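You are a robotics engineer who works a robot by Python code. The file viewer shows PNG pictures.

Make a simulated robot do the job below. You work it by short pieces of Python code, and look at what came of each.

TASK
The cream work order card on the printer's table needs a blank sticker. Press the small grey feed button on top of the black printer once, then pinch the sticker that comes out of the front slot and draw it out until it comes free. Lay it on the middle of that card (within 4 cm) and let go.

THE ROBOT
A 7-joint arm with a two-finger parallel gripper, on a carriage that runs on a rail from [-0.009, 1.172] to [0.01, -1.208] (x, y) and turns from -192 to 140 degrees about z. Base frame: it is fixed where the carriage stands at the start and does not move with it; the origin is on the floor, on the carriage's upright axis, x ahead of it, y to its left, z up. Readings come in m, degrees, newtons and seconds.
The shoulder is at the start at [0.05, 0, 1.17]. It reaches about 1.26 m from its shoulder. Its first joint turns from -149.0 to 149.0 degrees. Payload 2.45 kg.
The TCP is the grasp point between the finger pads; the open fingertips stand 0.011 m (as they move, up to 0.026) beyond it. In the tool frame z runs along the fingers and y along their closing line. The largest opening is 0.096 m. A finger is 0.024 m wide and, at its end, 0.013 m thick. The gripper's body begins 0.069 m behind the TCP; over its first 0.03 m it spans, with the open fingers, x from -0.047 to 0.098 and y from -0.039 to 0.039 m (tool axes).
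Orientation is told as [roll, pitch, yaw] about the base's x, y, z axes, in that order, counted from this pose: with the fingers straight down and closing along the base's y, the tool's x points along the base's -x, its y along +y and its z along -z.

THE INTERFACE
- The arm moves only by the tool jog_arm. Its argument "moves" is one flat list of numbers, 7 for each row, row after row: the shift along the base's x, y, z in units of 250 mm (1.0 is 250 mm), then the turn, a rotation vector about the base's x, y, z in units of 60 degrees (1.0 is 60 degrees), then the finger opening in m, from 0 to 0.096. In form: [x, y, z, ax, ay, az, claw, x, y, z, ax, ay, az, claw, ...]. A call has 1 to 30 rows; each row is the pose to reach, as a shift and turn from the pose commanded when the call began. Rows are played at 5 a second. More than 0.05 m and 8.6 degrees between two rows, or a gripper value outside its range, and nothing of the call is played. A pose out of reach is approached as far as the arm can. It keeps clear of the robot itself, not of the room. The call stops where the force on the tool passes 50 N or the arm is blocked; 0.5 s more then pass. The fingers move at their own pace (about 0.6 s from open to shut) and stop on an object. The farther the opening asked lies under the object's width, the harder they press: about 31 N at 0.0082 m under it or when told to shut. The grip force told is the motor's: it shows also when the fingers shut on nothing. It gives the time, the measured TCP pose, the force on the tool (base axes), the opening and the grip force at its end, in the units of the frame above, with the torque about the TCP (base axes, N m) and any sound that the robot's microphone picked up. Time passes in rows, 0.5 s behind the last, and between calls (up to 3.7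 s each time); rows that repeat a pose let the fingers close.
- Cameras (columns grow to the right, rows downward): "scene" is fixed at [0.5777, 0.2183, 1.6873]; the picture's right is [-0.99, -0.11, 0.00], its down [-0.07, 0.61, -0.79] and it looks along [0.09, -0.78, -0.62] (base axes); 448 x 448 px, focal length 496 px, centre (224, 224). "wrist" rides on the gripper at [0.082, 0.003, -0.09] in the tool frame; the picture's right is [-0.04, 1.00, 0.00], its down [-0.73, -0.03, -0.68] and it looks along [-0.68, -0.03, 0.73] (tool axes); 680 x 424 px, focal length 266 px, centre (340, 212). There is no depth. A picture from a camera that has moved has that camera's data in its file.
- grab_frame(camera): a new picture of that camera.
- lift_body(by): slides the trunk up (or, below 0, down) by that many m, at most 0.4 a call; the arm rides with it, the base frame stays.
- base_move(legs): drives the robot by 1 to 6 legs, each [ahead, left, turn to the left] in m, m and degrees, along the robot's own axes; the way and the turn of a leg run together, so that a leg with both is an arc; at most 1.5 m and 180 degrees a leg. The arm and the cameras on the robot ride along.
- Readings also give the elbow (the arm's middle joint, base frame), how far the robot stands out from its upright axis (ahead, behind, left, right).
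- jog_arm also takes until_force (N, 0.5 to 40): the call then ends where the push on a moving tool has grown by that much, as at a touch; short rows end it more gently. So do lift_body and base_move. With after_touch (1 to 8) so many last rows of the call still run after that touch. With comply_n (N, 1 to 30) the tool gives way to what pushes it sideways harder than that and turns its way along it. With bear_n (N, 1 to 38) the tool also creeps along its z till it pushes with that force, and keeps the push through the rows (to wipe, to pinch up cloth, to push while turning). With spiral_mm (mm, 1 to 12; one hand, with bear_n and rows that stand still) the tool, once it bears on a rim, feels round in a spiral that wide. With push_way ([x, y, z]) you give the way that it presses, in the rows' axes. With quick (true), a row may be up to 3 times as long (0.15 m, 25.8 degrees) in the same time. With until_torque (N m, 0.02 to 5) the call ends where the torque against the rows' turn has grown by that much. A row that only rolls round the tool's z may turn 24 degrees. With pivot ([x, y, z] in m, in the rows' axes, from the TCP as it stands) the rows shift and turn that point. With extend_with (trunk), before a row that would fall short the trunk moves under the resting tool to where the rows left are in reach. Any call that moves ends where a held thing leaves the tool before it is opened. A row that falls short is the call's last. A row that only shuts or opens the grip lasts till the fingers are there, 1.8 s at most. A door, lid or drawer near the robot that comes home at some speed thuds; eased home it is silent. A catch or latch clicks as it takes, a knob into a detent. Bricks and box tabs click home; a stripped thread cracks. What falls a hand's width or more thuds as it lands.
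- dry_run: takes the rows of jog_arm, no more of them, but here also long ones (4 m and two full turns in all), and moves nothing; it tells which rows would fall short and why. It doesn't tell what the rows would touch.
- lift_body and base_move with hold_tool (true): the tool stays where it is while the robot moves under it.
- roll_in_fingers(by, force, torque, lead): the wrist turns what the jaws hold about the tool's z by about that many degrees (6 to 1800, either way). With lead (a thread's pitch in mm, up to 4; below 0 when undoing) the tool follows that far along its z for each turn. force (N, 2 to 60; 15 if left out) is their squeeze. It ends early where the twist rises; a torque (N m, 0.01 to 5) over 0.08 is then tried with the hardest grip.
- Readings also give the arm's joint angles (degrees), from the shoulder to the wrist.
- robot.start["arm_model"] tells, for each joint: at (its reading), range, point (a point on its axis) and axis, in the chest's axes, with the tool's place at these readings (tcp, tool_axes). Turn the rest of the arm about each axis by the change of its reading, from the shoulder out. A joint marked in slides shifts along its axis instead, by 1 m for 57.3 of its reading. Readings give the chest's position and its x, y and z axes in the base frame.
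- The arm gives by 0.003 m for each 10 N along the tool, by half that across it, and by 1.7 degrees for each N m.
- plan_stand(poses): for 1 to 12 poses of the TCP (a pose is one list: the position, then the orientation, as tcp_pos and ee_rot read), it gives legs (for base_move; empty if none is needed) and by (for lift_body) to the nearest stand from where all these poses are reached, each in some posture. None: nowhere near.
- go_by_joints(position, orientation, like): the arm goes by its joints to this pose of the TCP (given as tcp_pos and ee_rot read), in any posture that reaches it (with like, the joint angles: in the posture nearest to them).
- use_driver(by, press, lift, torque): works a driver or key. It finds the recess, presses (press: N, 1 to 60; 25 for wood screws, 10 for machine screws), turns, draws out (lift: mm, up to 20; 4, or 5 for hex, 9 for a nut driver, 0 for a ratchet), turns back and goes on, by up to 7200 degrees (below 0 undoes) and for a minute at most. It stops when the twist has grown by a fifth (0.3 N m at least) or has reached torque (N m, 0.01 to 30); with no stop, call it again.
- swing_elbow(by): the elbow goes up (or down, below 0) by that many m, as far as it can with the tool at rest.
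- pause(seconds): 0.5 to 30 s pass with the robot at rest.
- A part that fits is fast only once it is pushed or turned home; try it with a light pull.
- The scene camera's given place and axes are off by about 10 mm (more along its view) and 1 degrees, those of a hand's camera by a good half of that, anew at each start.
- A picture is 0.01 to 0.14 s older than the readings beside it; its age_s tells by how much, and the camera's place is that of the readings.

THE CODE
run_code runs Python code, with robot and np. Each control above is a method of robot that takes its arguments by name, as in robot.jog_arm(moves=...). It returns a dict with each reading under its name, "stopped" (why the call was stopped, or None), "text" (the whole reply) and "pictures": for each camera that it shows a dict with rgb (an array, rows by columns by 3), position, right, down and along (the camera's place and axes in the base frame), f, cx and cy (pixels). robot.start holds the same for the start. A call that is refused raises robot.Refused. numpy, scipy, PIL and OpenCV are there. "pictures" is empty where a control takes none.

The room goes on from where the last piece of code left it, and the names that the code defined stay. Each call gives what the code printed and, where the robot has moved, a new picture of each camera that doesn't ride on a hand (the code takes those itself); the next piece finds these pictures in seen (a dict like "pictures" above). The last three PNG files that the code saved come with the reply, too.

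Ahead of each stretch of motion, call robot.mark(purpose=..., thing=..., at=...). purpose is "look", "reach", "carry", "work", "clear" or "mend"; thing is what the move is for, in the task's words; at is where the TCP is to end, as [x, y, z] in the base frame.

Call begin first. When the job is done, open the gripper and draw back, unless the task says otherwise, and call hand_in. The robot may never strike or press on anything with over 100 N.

Request:
begin()

```text
The code runs in /workdir/runs/start0.
t: 0.0
tcp_pos: [0.2844, -0.5947, 0.9999]
ee_rot: [0.0, -0.1, 0.0]
contact_force: [0.1, 0.3, -0.7]
moment: [0.01, 0.01, 0.0]
grip_width: 0.0961
grip_force: 0.0
joint angles: [68.5, 94.2, 5.2, 5.2, 0.0, -94.2, -68.5]
elbow: [0.2502, -0.5009, 1.2102]
trunk travel left (down, up): [-0.675, 0.035]
robot x, y, heading: [-0.0008, 0.001, 0.0]
stands out: [0.332, 0.267, 1.383, 1.419]
chest position: [0.0003, -0.0007, 1.1703]
chest axes: [[1.0, 0.0, 0.0], [0.0, 1.0, 0.0], [0.0, 0.0, 1.0]]
at 0 s; pictures: scene
```

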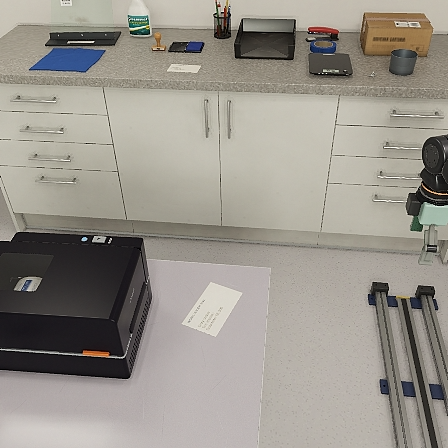

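```python
import pprint
from PIL import Image
s=robot.start
for k,v in s.items():
    if k!='pictures': print(k, pprint.pformat(v))
for k,p in s['pictures'].items():
    print(k,{a:b for a,b in p.items() if a!='rgb'})
w=robot.grab_frame(camera='wrist')
print(w['text'])
pw=w['pictures']['wrist']
print({a:b for a,b in pw.items() if a!='rgb'})
Image.fromarray(pw['rgb']).resize((1360,848),Image.LANCZOS).save('w0.png')
ps=s['pictures']['scene']
Image.fromarray(ps['rgb']).resize((1344,1344),Image.LANCZOS).save('s0.png')
Image.fromarray(ps['rgb'][210:400,0:280]).resize((1400,950),Image.LANCZOS).save('s0c.png')
```

```text
stopped None
text ('t: 0.0\n'
 'tcp_pos: [0.2844, -0.5947, 0.9999]\n'
 'ee_rot: [0.0, -0.1, 0.0]\n'
 'contact_force: [0.1, 0.3, -0.7]\n'
 'moment: [0.01, 0.01, 0.0]\n'
 'grip_width: 0.0961\n'
 'grip_force: 0.0\n'
 'joint angles: [68.5, 94.2, 5.2, 5.2, 0.0, -94.2, -68.5]\n'
 'elbow: [0.2502, -0.5009, 1.2102]\n'
 'trunk travel left (down, up): [-0.675, 0.035]\n'
 'robot x, y, heading: [-0.0008, 0.001, 0.0]\n'
 'stands out: [0.332, 0.267, 1.383, 1.419]\n'
 'chest position: [0.0003, -0.0007, 1.1703]\n'
 'chest axes: [[1.0, 0.0, 0.0], [0.0, 1.0, 0.0], [0.0, 0.0, 1.0]]')
t 0.0
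tcp_pos [0.2844, -0.5947, 0.9999]
ee_rot [0.0, -0.1, 0.0]
contact_force [0.1, 0.3, -0.7]
moment [0.01, 0.01, 0.0]
grip_width 0.0961
grip_force 0.0
joint angles [68.5, 94.2, 5.2, 5.2, 0.0, -94.2, -68.5]
elbow [0.2502, -0.5009, 1.2102]
trunk travel left (down, up) [-0.675, 0.035]
robot x, y, heading [-0.0008, 0.001, 0.0]
stands out [0.332, 0.267, 1.383, 1.419]
chest position [0.0003, -0.0007, 1.1703]
chest axes [[1.0, 0.0, 0.0], [0.0, 1.0, 0.0], [0.0, 0.0, 1.0]]
arm_model {'at': [68.49, 94.17, 5.19, 5.19, 0.0, -94.17, -68.49],
 'axis': [[0.0, 0.0, -1.0],
          [-0.9304, -0.3666, 0.0],
          [0.3657, -0.9279, 0.0727],
          [0.3657, -0.9279, 0.0727],
          [0.3657, -0.9279, 0.0727],
          [-0.9304, -0.3666, 0.0001],
          [-0.0001, 0.0, -1.0]],
 'point': [[0.05, 0.0, -0.13],
           [0.05, 0.0, 0.0],
           [0.2075, -0.3996, 0.0313],
           [0.2479, -0.5022, 0.0394],
           [0.2479, -0.5022, 0.0394],
           [0.2845, -0.595, 0.0466],
           [0.2845, -0.595, -0.0184]],
 'range': [[-147.0, 147.0],
           [38.0, 138.0],
           [0.0, 17.0],
           [0.0, 17.0],
           [-164.0, 164.0],
           [-115.0, 115.0],
           [-172.0, 172.0]],
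 'slides': [False, False, True, True, False, False, False],
 'tcp': [0.2845, -0.595, -0.17],
 'tool_axes': [[-1.0, 0.0001, 0.0001],
               [0.0001, 1.0, 0.0],
               [-0.0001, 0.0, -1.0]]}
scene {'position': array([0.5777, 0.2183, 1.6873]), 'right': array([-0.9941, -0.1083,  0.    ]), 'down': array([-0.0669,  0.6142, -0.7863]), 'along': array([ 0.0852, -0.7817, -0.6178]), 'f': 495.8, 'cx': 224.0, 'cy': 224.0, 'age_s': 0.095}
wrist {'position': array([ 0.2019, -0.5922,  1.0905]), 'right': array([4.070e-02, 9.992e-01, 1.000e-04]), 'down': array([ 0.7337, -0.03  ,  0.6787]), 'along': array([ 0.6782, -0.0275, -0.7344]), 'f': 266.4, 'cx': 340.0, 'cy': 212.0, 'age_s': 0.028}
taken
{'position': array([ 0.2019, -0.5922,  1.0905]), 'right': array([4.070e-02, 9.992e-01, 1.000e-04]), 'down': array([ 0.7337, -0.03  ,  0.6787]), 'along': array([ 0.6782, -0.0275, -0.7344]), 'f': 266.4, 'cx': 340.0, 'cy': 212.0, 'age_s': 0.028}
at 0 s; pictures: w0.png, s0.png, s0c.png
```

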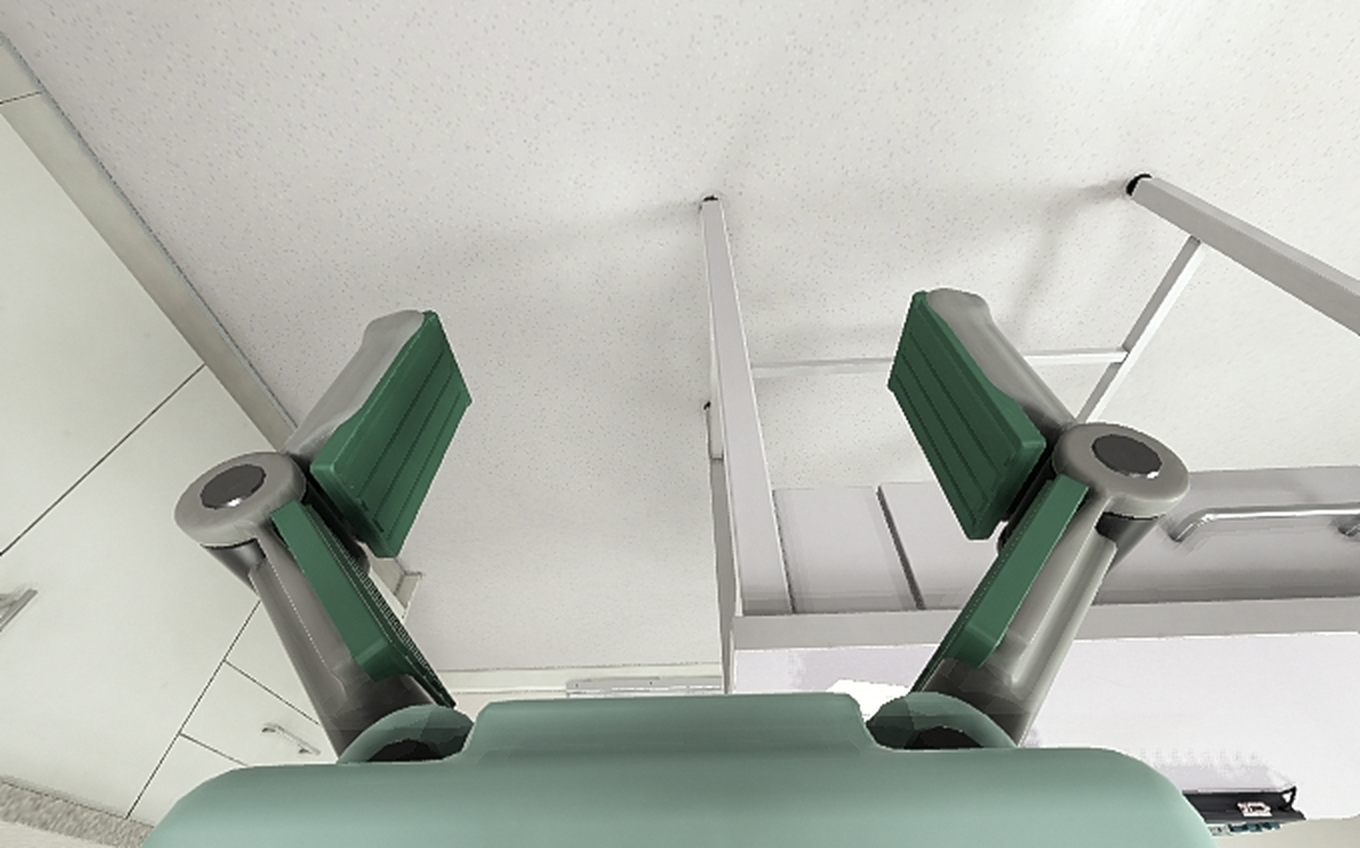

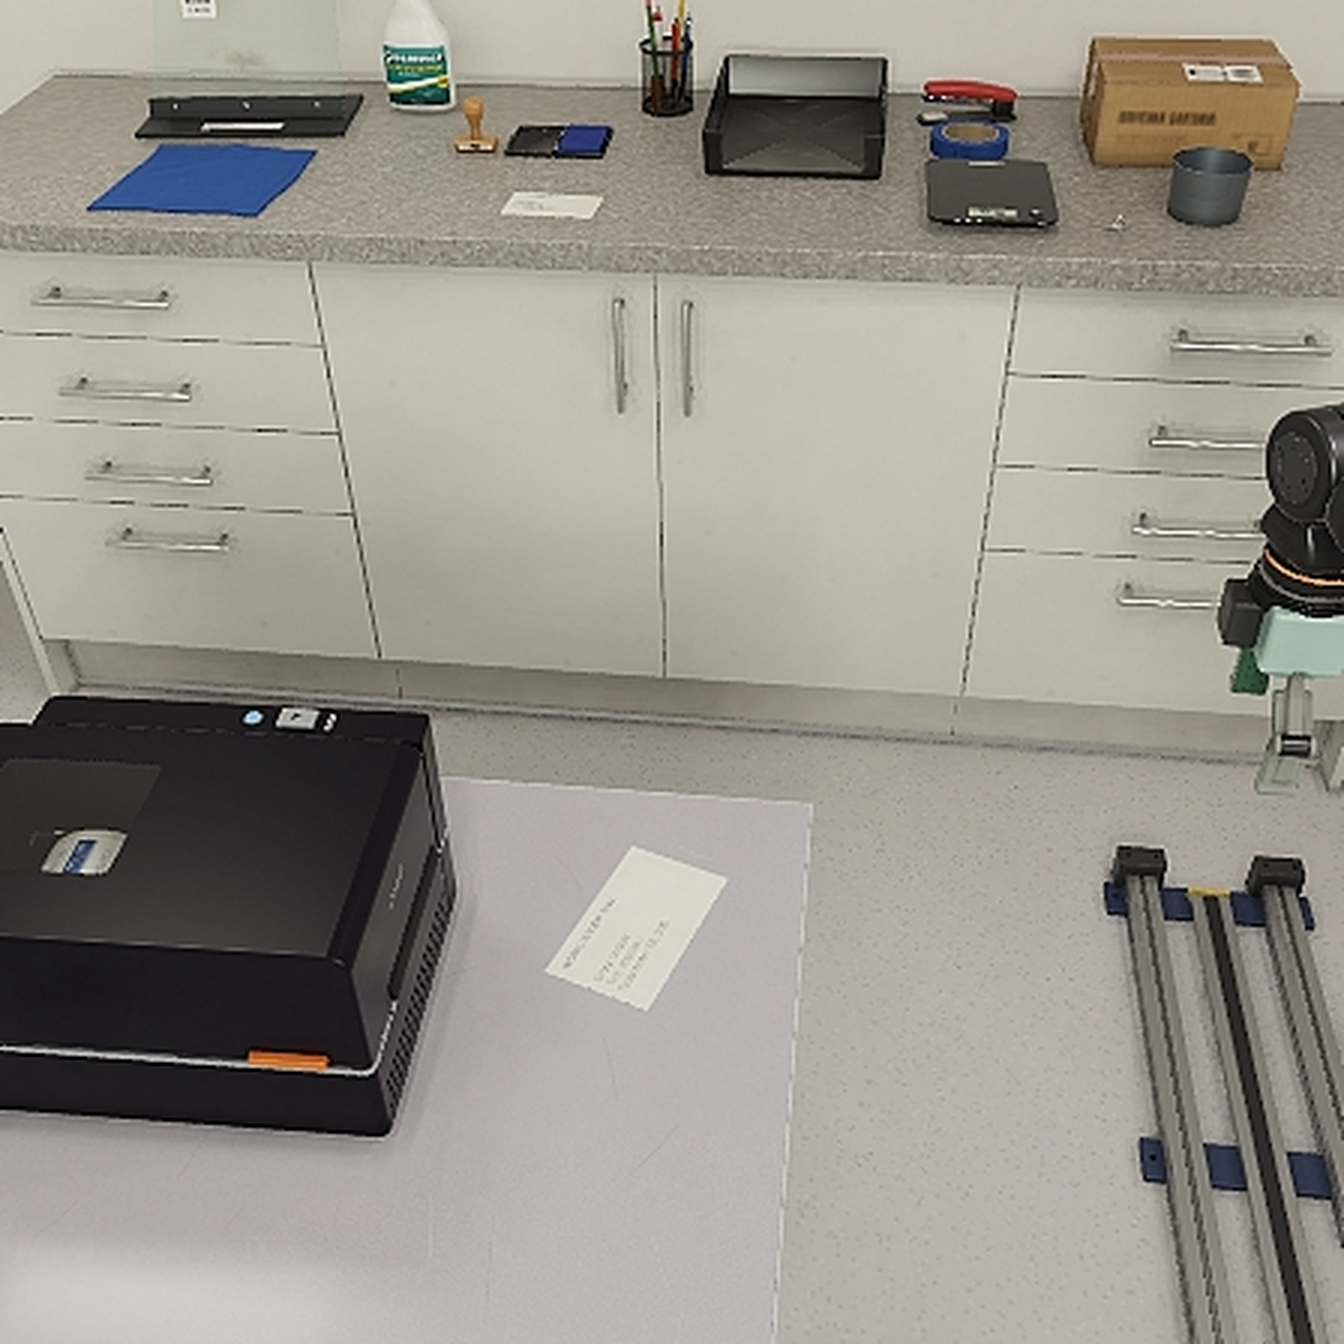

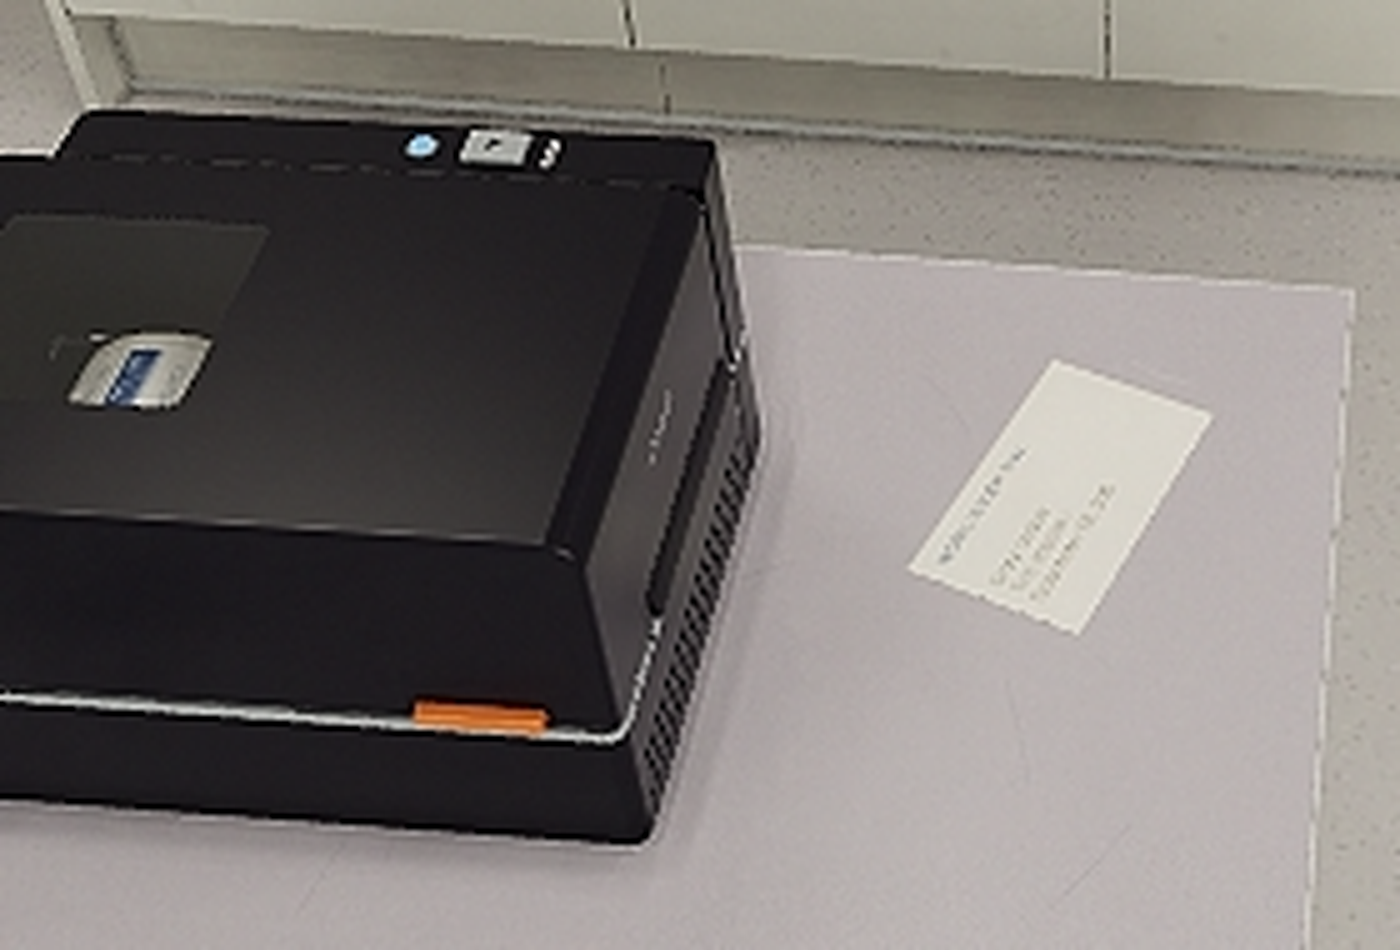

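```python
def ray(p,u,v):
    d=np.array(p['along'])+np.array(p['right'])*(u-p['cx'])/p['f']+np.array(p['down'])*(v-p['cy'])/p['f']
    return np.array(p['position'],float), d/np.linalg.norm(d)
def atz(p,u,v,z):
    o,d=ray(p,u,v); return o+d*(z-o[2])/d[2]
def tri(*obs):
    A=np.zeros((3,3));b=np.zeros(3);R=[]
    for p,u,v in obs:
        o,d=ray(p,u,v);M=np.eye(3)-np.outer(d,d);A+=M;b+=M@o;R.append((o,M))
    X=np.linalg.solve(A,b)
    return X,[round(float(np.linalg.norm(M@(X-o))),4) for o,M in R]
def proj(p,X):
    d=np.array(X)-p['position']; z=d@p['along']
    return np.array([p['cx']+p['f']*(d@p['right'])/z, p['cy']+p['f']*(d@p['down'])/z])
np.set_printoptions(precision=4,suppress=True)
print(tri((ps,270.8,268),(pw,367.5,325)))
print(tri((ps,242.4,293),(pw,414,343)))
def crop(p,x0,y0,x1,y1,k,name,gamma=1.0):
    a=p['rgb'][y0:y1,x0:x1].astype(float)/255
    a=(a**gamma*255).astype(np.uint8)
    Image.fromarray(a).resize(((x1-x0)*k,(y1-y0)*k),Image.BICUBIC).save(name)
crop(pw,340,290,680,424,4,'a.png')
crop(ps,60,220,180,390,8,'b.png',0.55)
```

```text
(array([ 0.559 , -0.5751,  0.9369]), [0.0083, 0.0083])
(array([ 0.6166, -0.5018,  0.935 ]), [0.0034, 0.0034])
at 0 s; pictures: a.png, b.png
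```

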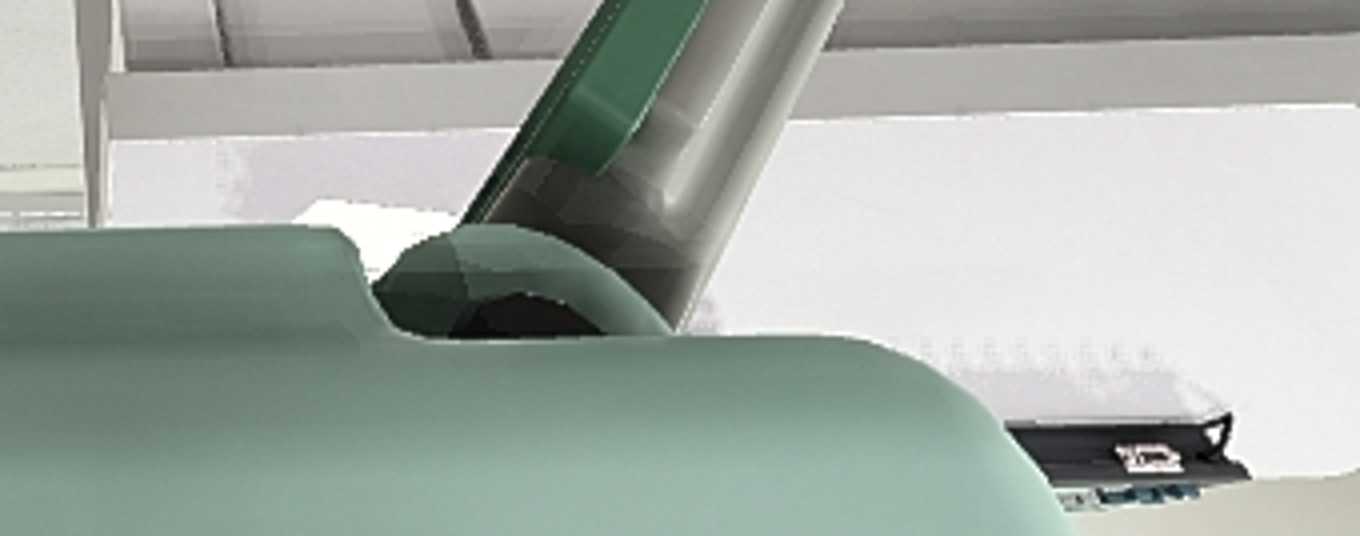

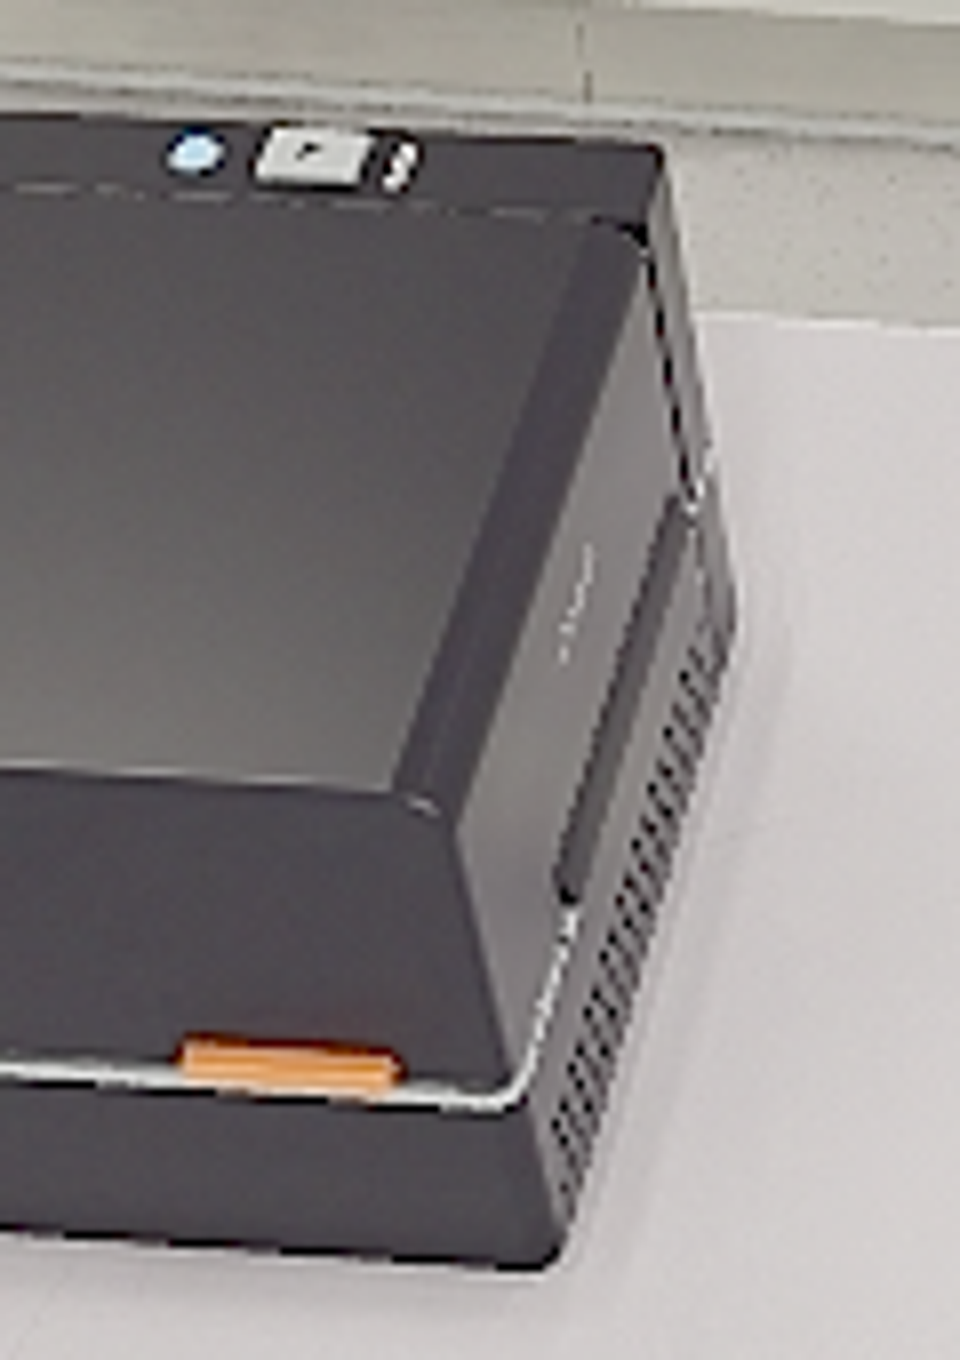

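```python
for zt in (0.90,0.935):
    print('zt',zt)
    A=atz(ps,130,378.5,zt);B=atz(ps,152.5,298,zt);C=atz(ps,0,368.5,zt)
    print('base',A,B,C,np.linalg.norm(A-B))
    cs=[atz(ps,u/5,210+v/5,zt) for u,v in [(1055,360),(1214,413),(1078,635),(907,568)]]
    print('card',cs,np.mean(cs,0),[np.linalg.norm(cs[i]-cs[i-1]) for i in range(4)])
    print('table',atz(ps,270.8,268,zt),atz(ps,258.5,447,zt),atz(ps,148,259.5,zt))
    for h in np.arange(0.10,0.22,0.02):
        print(round(h,3),atz(ps,143,238.5,zt+h),atz(ps,116.5,323,zt+h),'btn',atz(ps,99.3,239.3,zt+h))
    for h in np.arange(0.04,0.11,0.01):
        print(round(h,3),'slot',atz(ps,131,332,zt+h),atz(ps,145,282.5,zt+h),atz(ps,124,358,zt+h))
```

```text
zt 0.9
base [ 0.8084 -0.3016  0.9   ] [ 0.8118 -0.5039  0.9   ] [ 1.0563 -0.2965  0.9   ] 0.2023734356755305
card [array([ 0.6924, -0.5659,  0.9   ]), array([ 0.6191, -0.5411,  0.9   ]), array([ 0.6634, -0.4138,  0.9   ]), array([ 0.7372, -0.4404,  0.9   ])] [ 0.6781 -0.4903  0.9   ] [np.float64(0.1333029351963936), np.float64(0.07738869038162313), np.float64(0.13477826433069487), np.float64(0.07841879599992954)]
table [ 0.561  -0.6261  0.9   ] [ 0.5663 -0.1974  0.9   ] [ 0.8496 -0.6239  0.9   ]
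0.1 [ 0.8412 -0.5819  1.    ] [ 0.8326 -0.3455  1.    ] btn [ 0.9343 -0.569   1.    ]
0.12 [ 0.8335 -0.5586  1.02  ] [ 0.8252 -0.3291  1.02  ] btn [ 0.924  -0.5461  1.02  ]
0.14 [ 0.8258 -0.5353  1.04  ] [ 0.8178 -0.3127  1.04  ] btn [ 0.9136 -0.5232  1.04  ]
0.16 [ 0.8182 -0.512   1.06  ] [ 0.8104 -0.2963  1.06  ] btn [ 0.9032 -0.5003  1.06  ]
0.18 [ 0.8105 -0.4887  1.08  ] [ 0.803  -0.2799  1.08  ] btn [ 0.8928 -0.4774  1.08  ]
0.2 [ 0.8028 -0.4655  1.1   ] [ 0.7955 -0.2635  1.1   ] btn [ 0.8824 -0.4545  1.1   ]
0.04 slot [ 0.8212 -0.3761  0.94  ] [ 0.8256 -0.5094  0.94  ] [ 0.8186 -0.3162  0.94  ]
0.05 slot [ 0.8179 -0.3681  0.95  ] [ 0.8223 -0.4997  0.95  ] [ 0.8153 -0.309   0.95  ]
0.06 slot [ 0.8147 -0.3602  0.96  ] [ 0.819 -0.49   0.96 ] [ 0.8121 -0.3019  0.96  ]
0.07 slot [ 0.8114 -0.3522  0.97  ] [ 0.8156 -0.4802  0.97  ] [ 0.8089 -0.2947  0.97  ]
0.08 slot [ 0.8082 -0.3443  0.98  ] [ 0.8123 -0.4705  0.98  ] [ 0.8057 -0.2876  0.98  ]
0.09 slot [ 0.8049 -0.3363  0.99  ] [ 0.809  -0.4607  0.99  ] [ 0.8025 -0.2804  0.99  ]
0.1 slot [ 0.8016 -0.3283  1.    ] [ 0.8057 -0.451   1.    ] [ 0.7992 -0.2733  1.    ]
0.11 slot [ 0.7984 -0.3204  1.01  ] [ 0.8024 -0.4413  1.01  ] [ 0.796  -0.2661  1.01  ]
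zt 0.935
base [ 0.7981 -0.2785  0.935 ] [ 0.8014 -0.4718  0.935 ] [ 1.035  -0.2736  0.935 ] 0.19337677589064092
card [array([ 0.6873, -0.5311,  0.935 ]), array([ 0.6173, -0.5073,  0.935 ]), array([ 0.6596, -0.3857,  0.935 ]), array([ 0.7301, -0.4111,  0.935 ])] [ 0.6736 -0.4588  0.935 ] [np.float64(0.1273768552626023), np.float64(0.0739483192862887), np.float64(0.12878659755618163), np.float64(0.07493263080242235)]
table [ 0.5618 -0.5885  0.935 ] [ 0.5668 -0.179   0.935 ] [ 0.8375 -0.5865  0.935 ]
0.1 [ 0.8278 -0.5411  1.035 ] [ 0.8196 -0.3168  1.035 ] btn [ 0.9162 -0.5289  1.035 ]
0.12 [ 0.8201 -0.5179  1.055 ] [ 0.8122 -0.3004  1.055 ] btn [ 0.9058 -0.506   1.055 ]
0.14 [ 0.8124 -0.4946  1.075 ] [ 0.8048 -0.284   1.075 ] btn [ 0.8954 -0.4831  1.075 ]
0.16 [ 0.8048 -0.4713  1.095 ] [ 0.7974 -0.2676  1.095 ] btn [ 0.885  -0.4602  1.095 ]
0.18 [ 0.7971 -0.448   1.115 ] [ 0.79   -0.2512  1.115 ] btn [ 0.8747 -0.4373  1.115 ]
0.2 [ 0.7894 -0.4247  1.135 ] [ 0.7826 -0.2348  1.135 ] btn [ 0.8643 -0.4144  1.135 ]
0.04 slot [ 0.8098 -0.3482  0.975 ] [ 0.814  -0.4754  0.975 ] [ 0.8073 -0.2912  0.975 ]
0.05 slot [ 0.8065 -0.3403  0.985 ] [ 0.8107 -0.4656  0.985 ] [ 0.8041 -0.284   0.985 ]
0.06 slot [ 0.8033 -0.3323  0.995 ] [ 0.8073 -0.4559  0.995 ] [ 0.8008 -0.2768  0.995 ]
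0.07 slot [ 0.8    -0.3244  1.005 ] [ 0.804  -0.4461  1.005 ] [ 0.7976 -0.2697  1.005 ]
0.08 slot [ 0.7967 -0.3164  1.015 ] [ 0.8007 -0.4364  1.015 ] [ 0.7944 -0.2625  1.015 ]
0.09 slot [ 0.7935 -0.3085  1.025 ] [ 0.7974 -0.4267  1.025 ] [ 0.7912 -0.2554  1.025 ]
0.1 slot [ 0.7902 -0.3005  1.035 ] [ 0.7941 -0.4169  1.035 ] [ 0.7879 -0.2482  1.035 ]
0.11 slot [ 0.787  -0.2926  1.045 ] [ 0.7908 -0.4072  1.045 ] [ 0.7847 -0.2411  1.045 ]
at 0 s; pictures: none, as the robot has not moved
```

```python
from scipy.spatial.transform import Rotation as Rot, Slerp
from scipy.interpolate import CubicSpline, PchipInterpolator
R0=np.diag([-1.,1.,-1.])
def Rof(e): return Rot.from_euler('xyz',e,degrees=True)
last=dict(s)
cmd={'p':np.array(s['tcp_pos'],float),'R':Rof(s['ee_rot']),'g':0.096}
def show(r):
    print({k:r.get(k) for k in ('t','tcp_pos','ee_rot','contact_force','moment','grip_width','grip_force','joint angles','stopped')})
def mkrows(P,Rs,G):
    rows=[]
    for p,R,g in zip(P,Rs,G):
        rv=(R*cmd['R'].inv()).as_rotvec(degrees=True)
        rows+=list((np.array(p)-cmd['p'])/0.25)+list(rv/60)+[float(np.clip(g,0,0.096))]
    return [float(x) for x in rows]
def ease(n):
    t=np.arange(1,n+1)/n
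    return 0.5*(t+ (0.5-0.5*np.cos(np.pi*t)))*0.6+0.4*(0.5-0.5*np.cos(np.pi*t))
def plan(pts,R=None,g=None,step=0.04,astep=7.5,gspan=(0,1),rspan=(0,1),nmin=2):
    pts=np.array([cmd['p']]+[np.array(p,float) for p in pts])
    d=np.r_[0,np.cumsum(np.linalg.norm(np.diff(pts,axis=0),axis=1)+1e-6)]
    f=PchipInterpolator(d/d[-1],pts) if len(pts)>2 else (lambda u: pts[0]+np.outer(u,pts[1]-pts[0]))
    R=cmd['R'] if R is None else R; g=cmd['g'] if g is None else g
    rv=(R*cmd['R'].inv()).as_rotvec()
    for n in range(nmin,31):
        u=ease(n);P=f(u)
        ur=np.clip((u-rspan[0])/(rspan[1]-rspan[0]),0,1)
        dp=np.linalg.norm(np.diff(np.vstack([pts[0],P]),axis=0),axis=1).max()
        da=np.degrees(np.linalg.norm(rv))*np.diff(np.r_[0,ur]).max()
        if dp<=step and da<=astep: break
    Rs=[Rot.from_rotvec(rv*a)*cmd['R'] for a in ur]
    G=cmd['g']+(g-cmd['g'])*np.clip((u-gspan[0])/(gspan[1]-gspan[0]),0,1)
    return list(P),Rs,list(G)
def run(pl,**kw):
    global last
    P,Rs,G=pl
    r=robot.jog_arm(moves=mkrows(P,Rs,G),**kw)
    last=r
    if r['stopped'] or np.linalg.norm(np.array(r['tcp_pos'])-P[-1])>0.004:
        cmd.update(p=np.array(r['tcp_pos'],float),R=Rof(r['ee_rot']),g=G[-1]); print(r['text'])
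    else:
        cmd.update(p=np.array(P[-1]),R=Rs[-1],g=G[-1]); show(r)
    return r
def dry(pl):
    r=robot.dry_run(moves=mkrows(*pl)); print(len(pl[0]),r['text'])
def wrist(name,k=2):
    p=robot.grab_frame(camera='wrist')['pictures']['wrist']
    Image.fromarray(p['rgb']).resize((680*k,424*k),Image.LANCZOS).save(name); return p
pl=plan([[0.69,-0.485,1.175]],R=Rof([0,0,0]))
dry(pl)
robot.mark(purpose='reach',thing='small grey feed button',at=[0.885,-0.46,1.125])
r=run(pl)
pw1=wrist('w1.png')
```

```text
16 every row is in reach
{'t': 3.7, 'tcp_pos': [0.6901, -0.4846, 1.1744], 'ee_rot': [0.0, 0.0, 0.0], 'contact_force': [0.7, 0.4, 0.2], 'moment': [0.0, -0.02, -0.02], 'grip_width': 0.0961, 'grip_force': 0.1, 'joint angles': [37.1, 105.4, 10.7, 10.7, -0.1, -105.5, -37.2], 'stopped': None}
at 4 s; pictures: scene, w1.png
```

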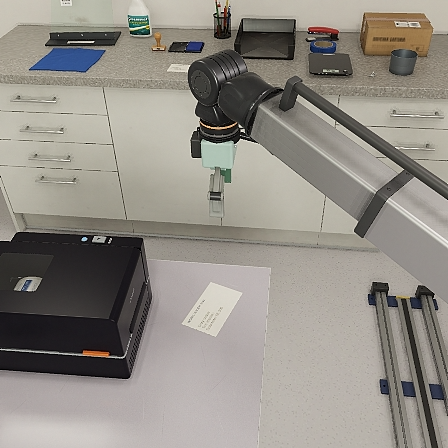

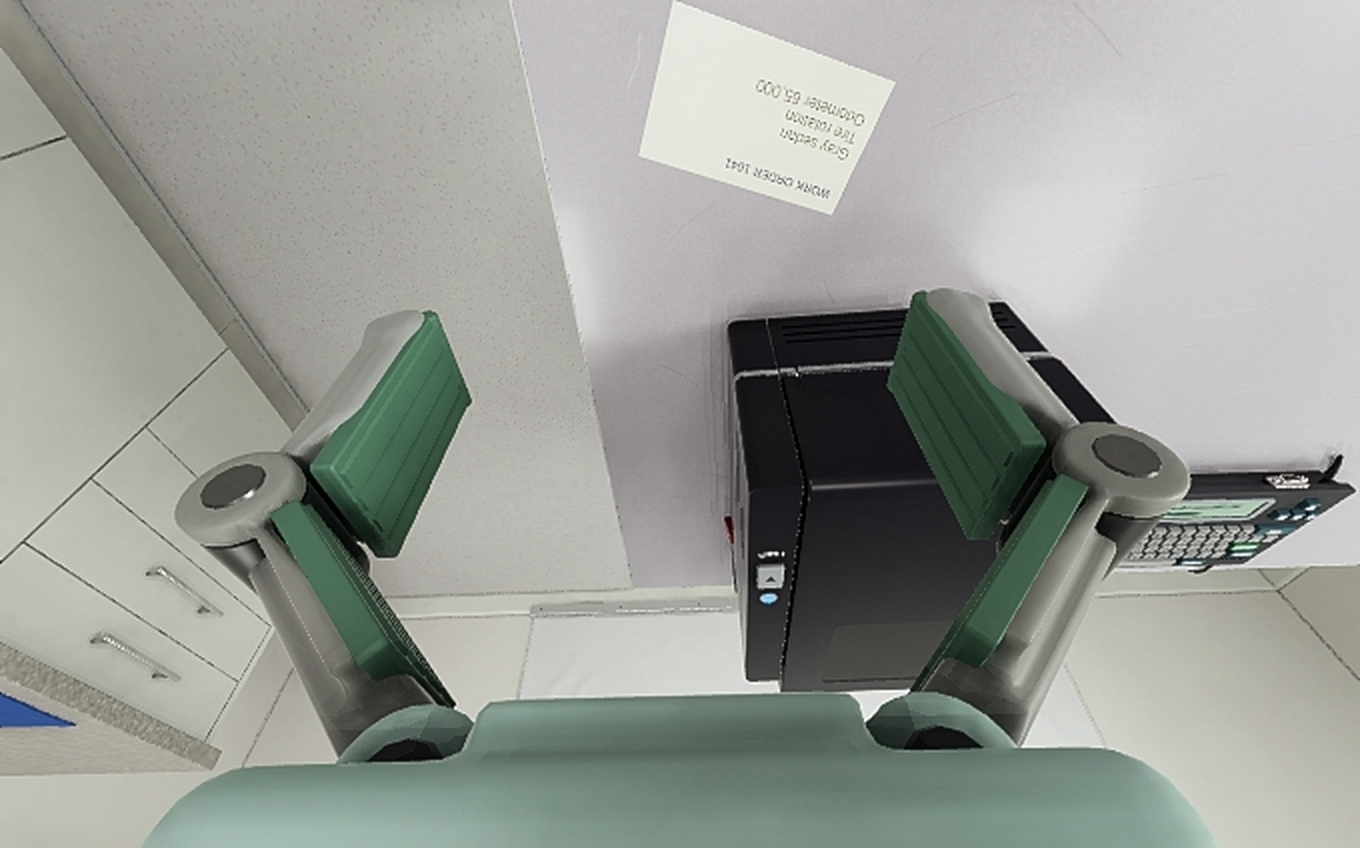

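```python
ps1=seen['scene']
crop(pw1,350,140,480,320,7,'a.png',0.6)
cw=[(675,0.5),(896,83),(832,215),(639,155)]
csn=[(1214,413),(1078,635),(907,568),(1055,360)]
for (a,b),(u,v) in zip(cw,csn):
    print(tri((pw1,a/2,b/2),(ps,u/5,210+v/5)))
print('btn',tri((pw1,770/2,577/2),(ps,99.2,239.3)))
print('led',tri((pw1,768/2,598/2),(ps,84.4,239.1)))
print('top corner',tri((pw1,750/2,490/2),(ps,143,238.5)))
print('base corner',tri((pw1,728/2,322/2),(ps,152.5,298)))
print('tcp in scene',proj(ps1,last['tcp_pos']))
crop(ps1,180,130,260,230,10,'b.png')
```

```text
(array([ 0.6238, -0.4853,  0.9585]), [0.0078, 0.0078])
(array([ 0.6636, -0.375 ,  0.9497]), [0.0056, 0.0056])
(array([ 0.7302, -0.3977,  0.9529]), [0.0037, 0.0037])
(array([ 0.6889, -0.5064,  0.9621]), [0.0056, 0.0056])
btn (array([ 0.8768, -0.4434,  1.1067]), [0.0027, 0.0027])
led (array([ 0.9043, -0.4425,  1.1046]), [0.0033, 0.0033])
top corner (array([ 0.7999, -0.4577,  1.1059]), [0.0008, 0.0008])
base corner (array([ 0.7991, -0.4566,  0.9546]), [0.0037, 0.0037])
tcp in scene [203.8416 203.6521]
at 4 s; pictures: a.png, b.png
```

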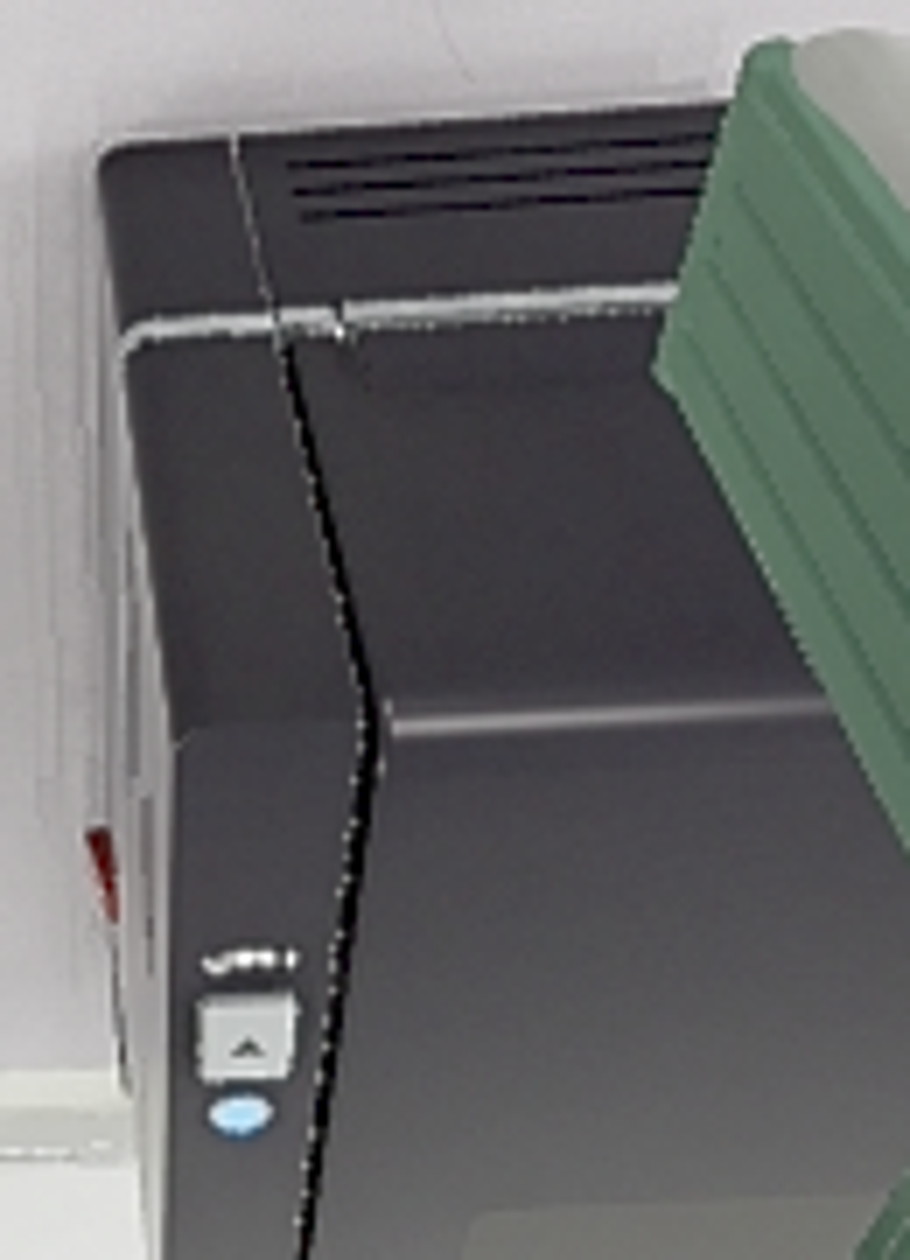

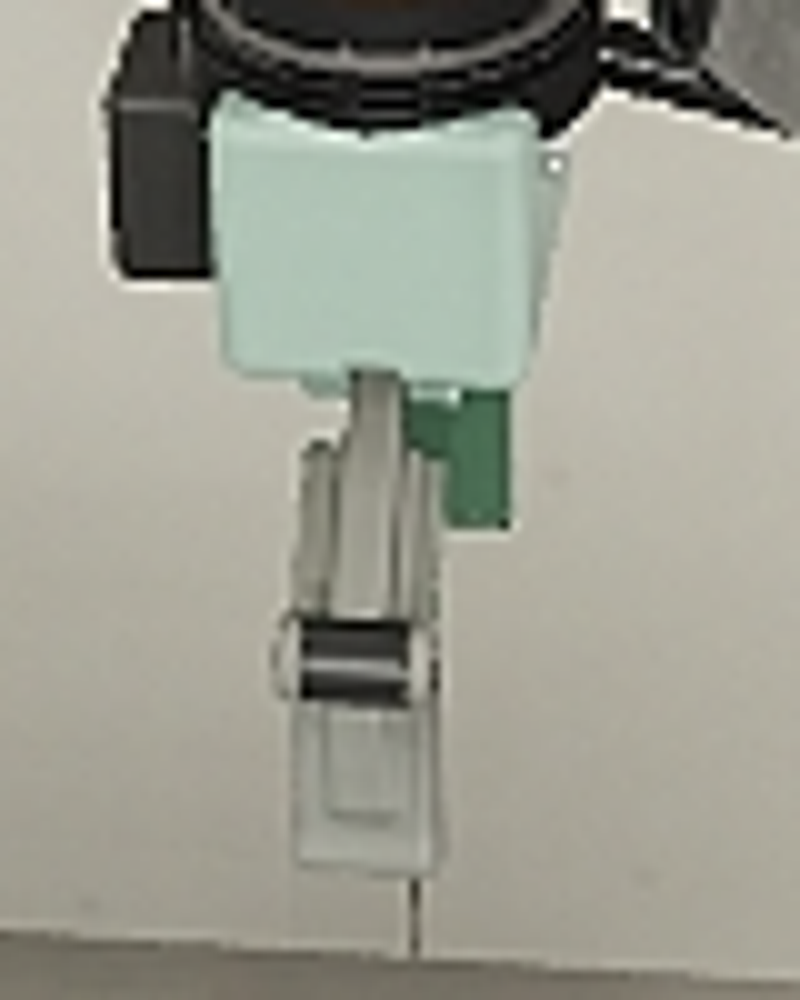

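```python
def toolpt(r,q): return np.array(r['tcp_pos'])+Rof(r['ee_rot']).as_matrix()@R0@np.array(q)
r1=last
for q in [(0.012,-0.048,0.011),(-0.012,-0.048,0.011),(0.012,0.048,0.011),(-0.012,0.048,0.011)]:
    print(q,'wrist',proj(pw1,toolpt(r1,q))*2,'s0',proj(ps,toolpt(s,q)),'s1',proj(ps1,toolpt(r1,q)))
crop(ps,398,190,448,280,10,'a.png')
crop(pw1,170,135,260,225,10,'b.png')
crop(pw1,425,130,515,220,10,'c.png')
```

```text
(0.012, -0.048, 0.011) wrist [474.1449 350.1164] s0 [406.3768 242.7401] s1 [214.0294 193.807 ]
(-0.012, -0.048, 0.011) wrist [501.6955 426.1732] s0 [395.0887 241.9532] s1 [201.2113 193.0099]
(0.012, 0.048, 0.011) wrist [893.9385 336.6261] s0 [414.8787 273.2742] s1 [207.0367 225.7539]
(-0.012, 0.048, 0.011) wrist [872.0862 415.669 ] s0 [402.7311 272.3674] s1 [193.0987 224.8089]
at 4 s; pictures: a.png, b.png, c.png
```

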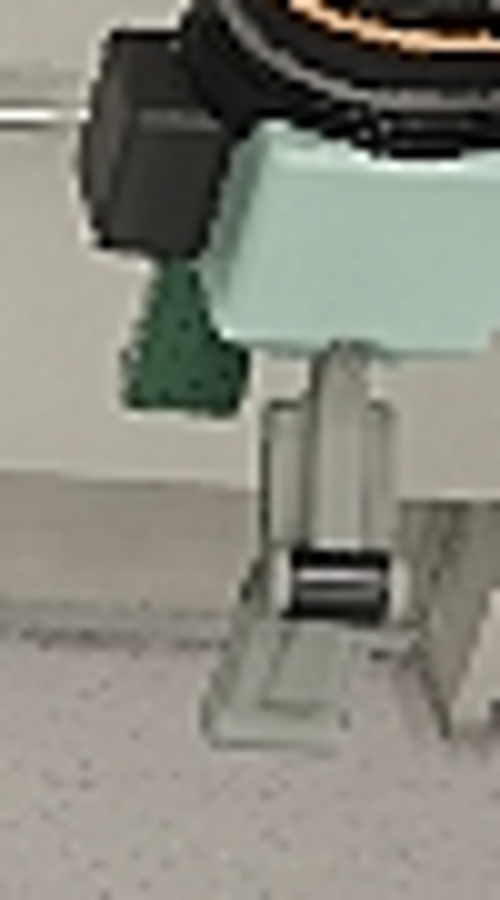

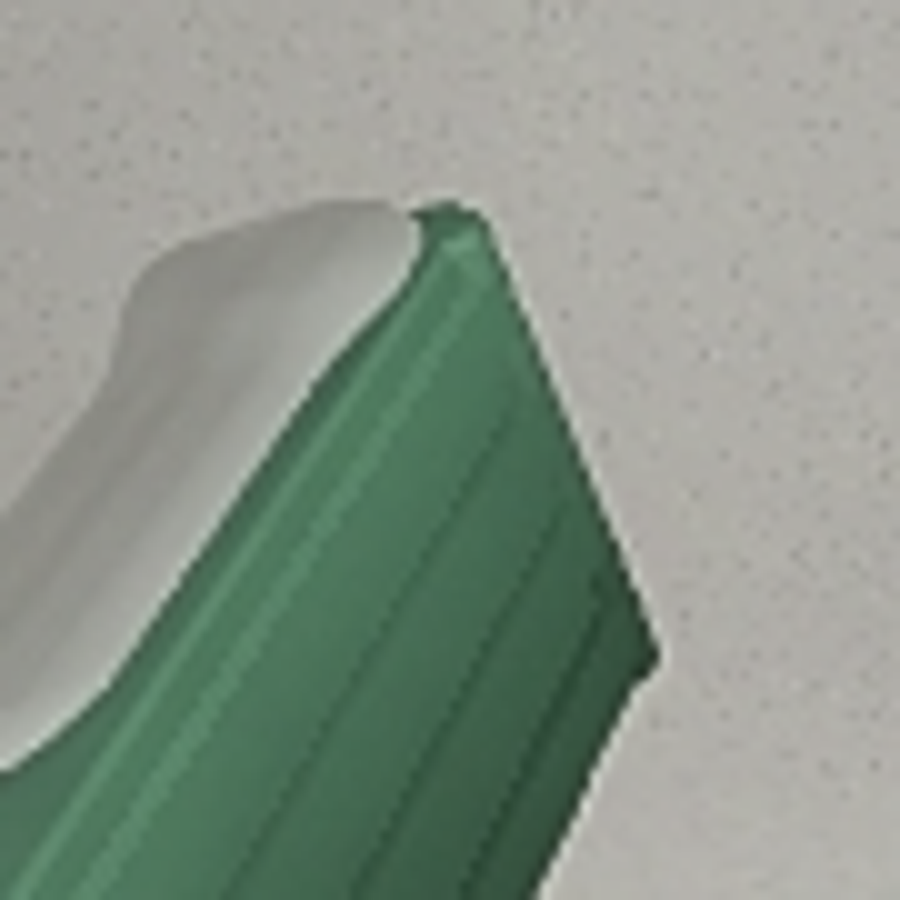

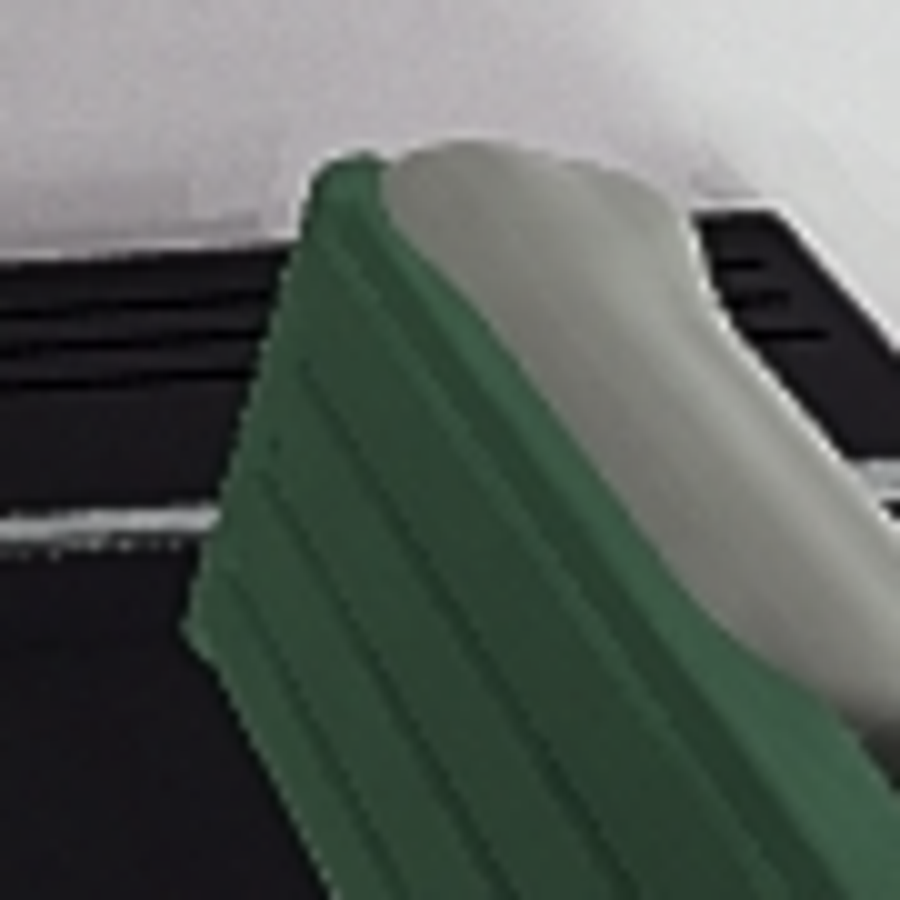

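```python
crop(pw1,0,170,170,400,5,'a.png')
crop(ps,0,40,170,240,6,'b.png')
crop(pw1,560,215,680,300,8,'c.png')
```

```text
at 4 s; pictures: a.png, b.png, c.png
```

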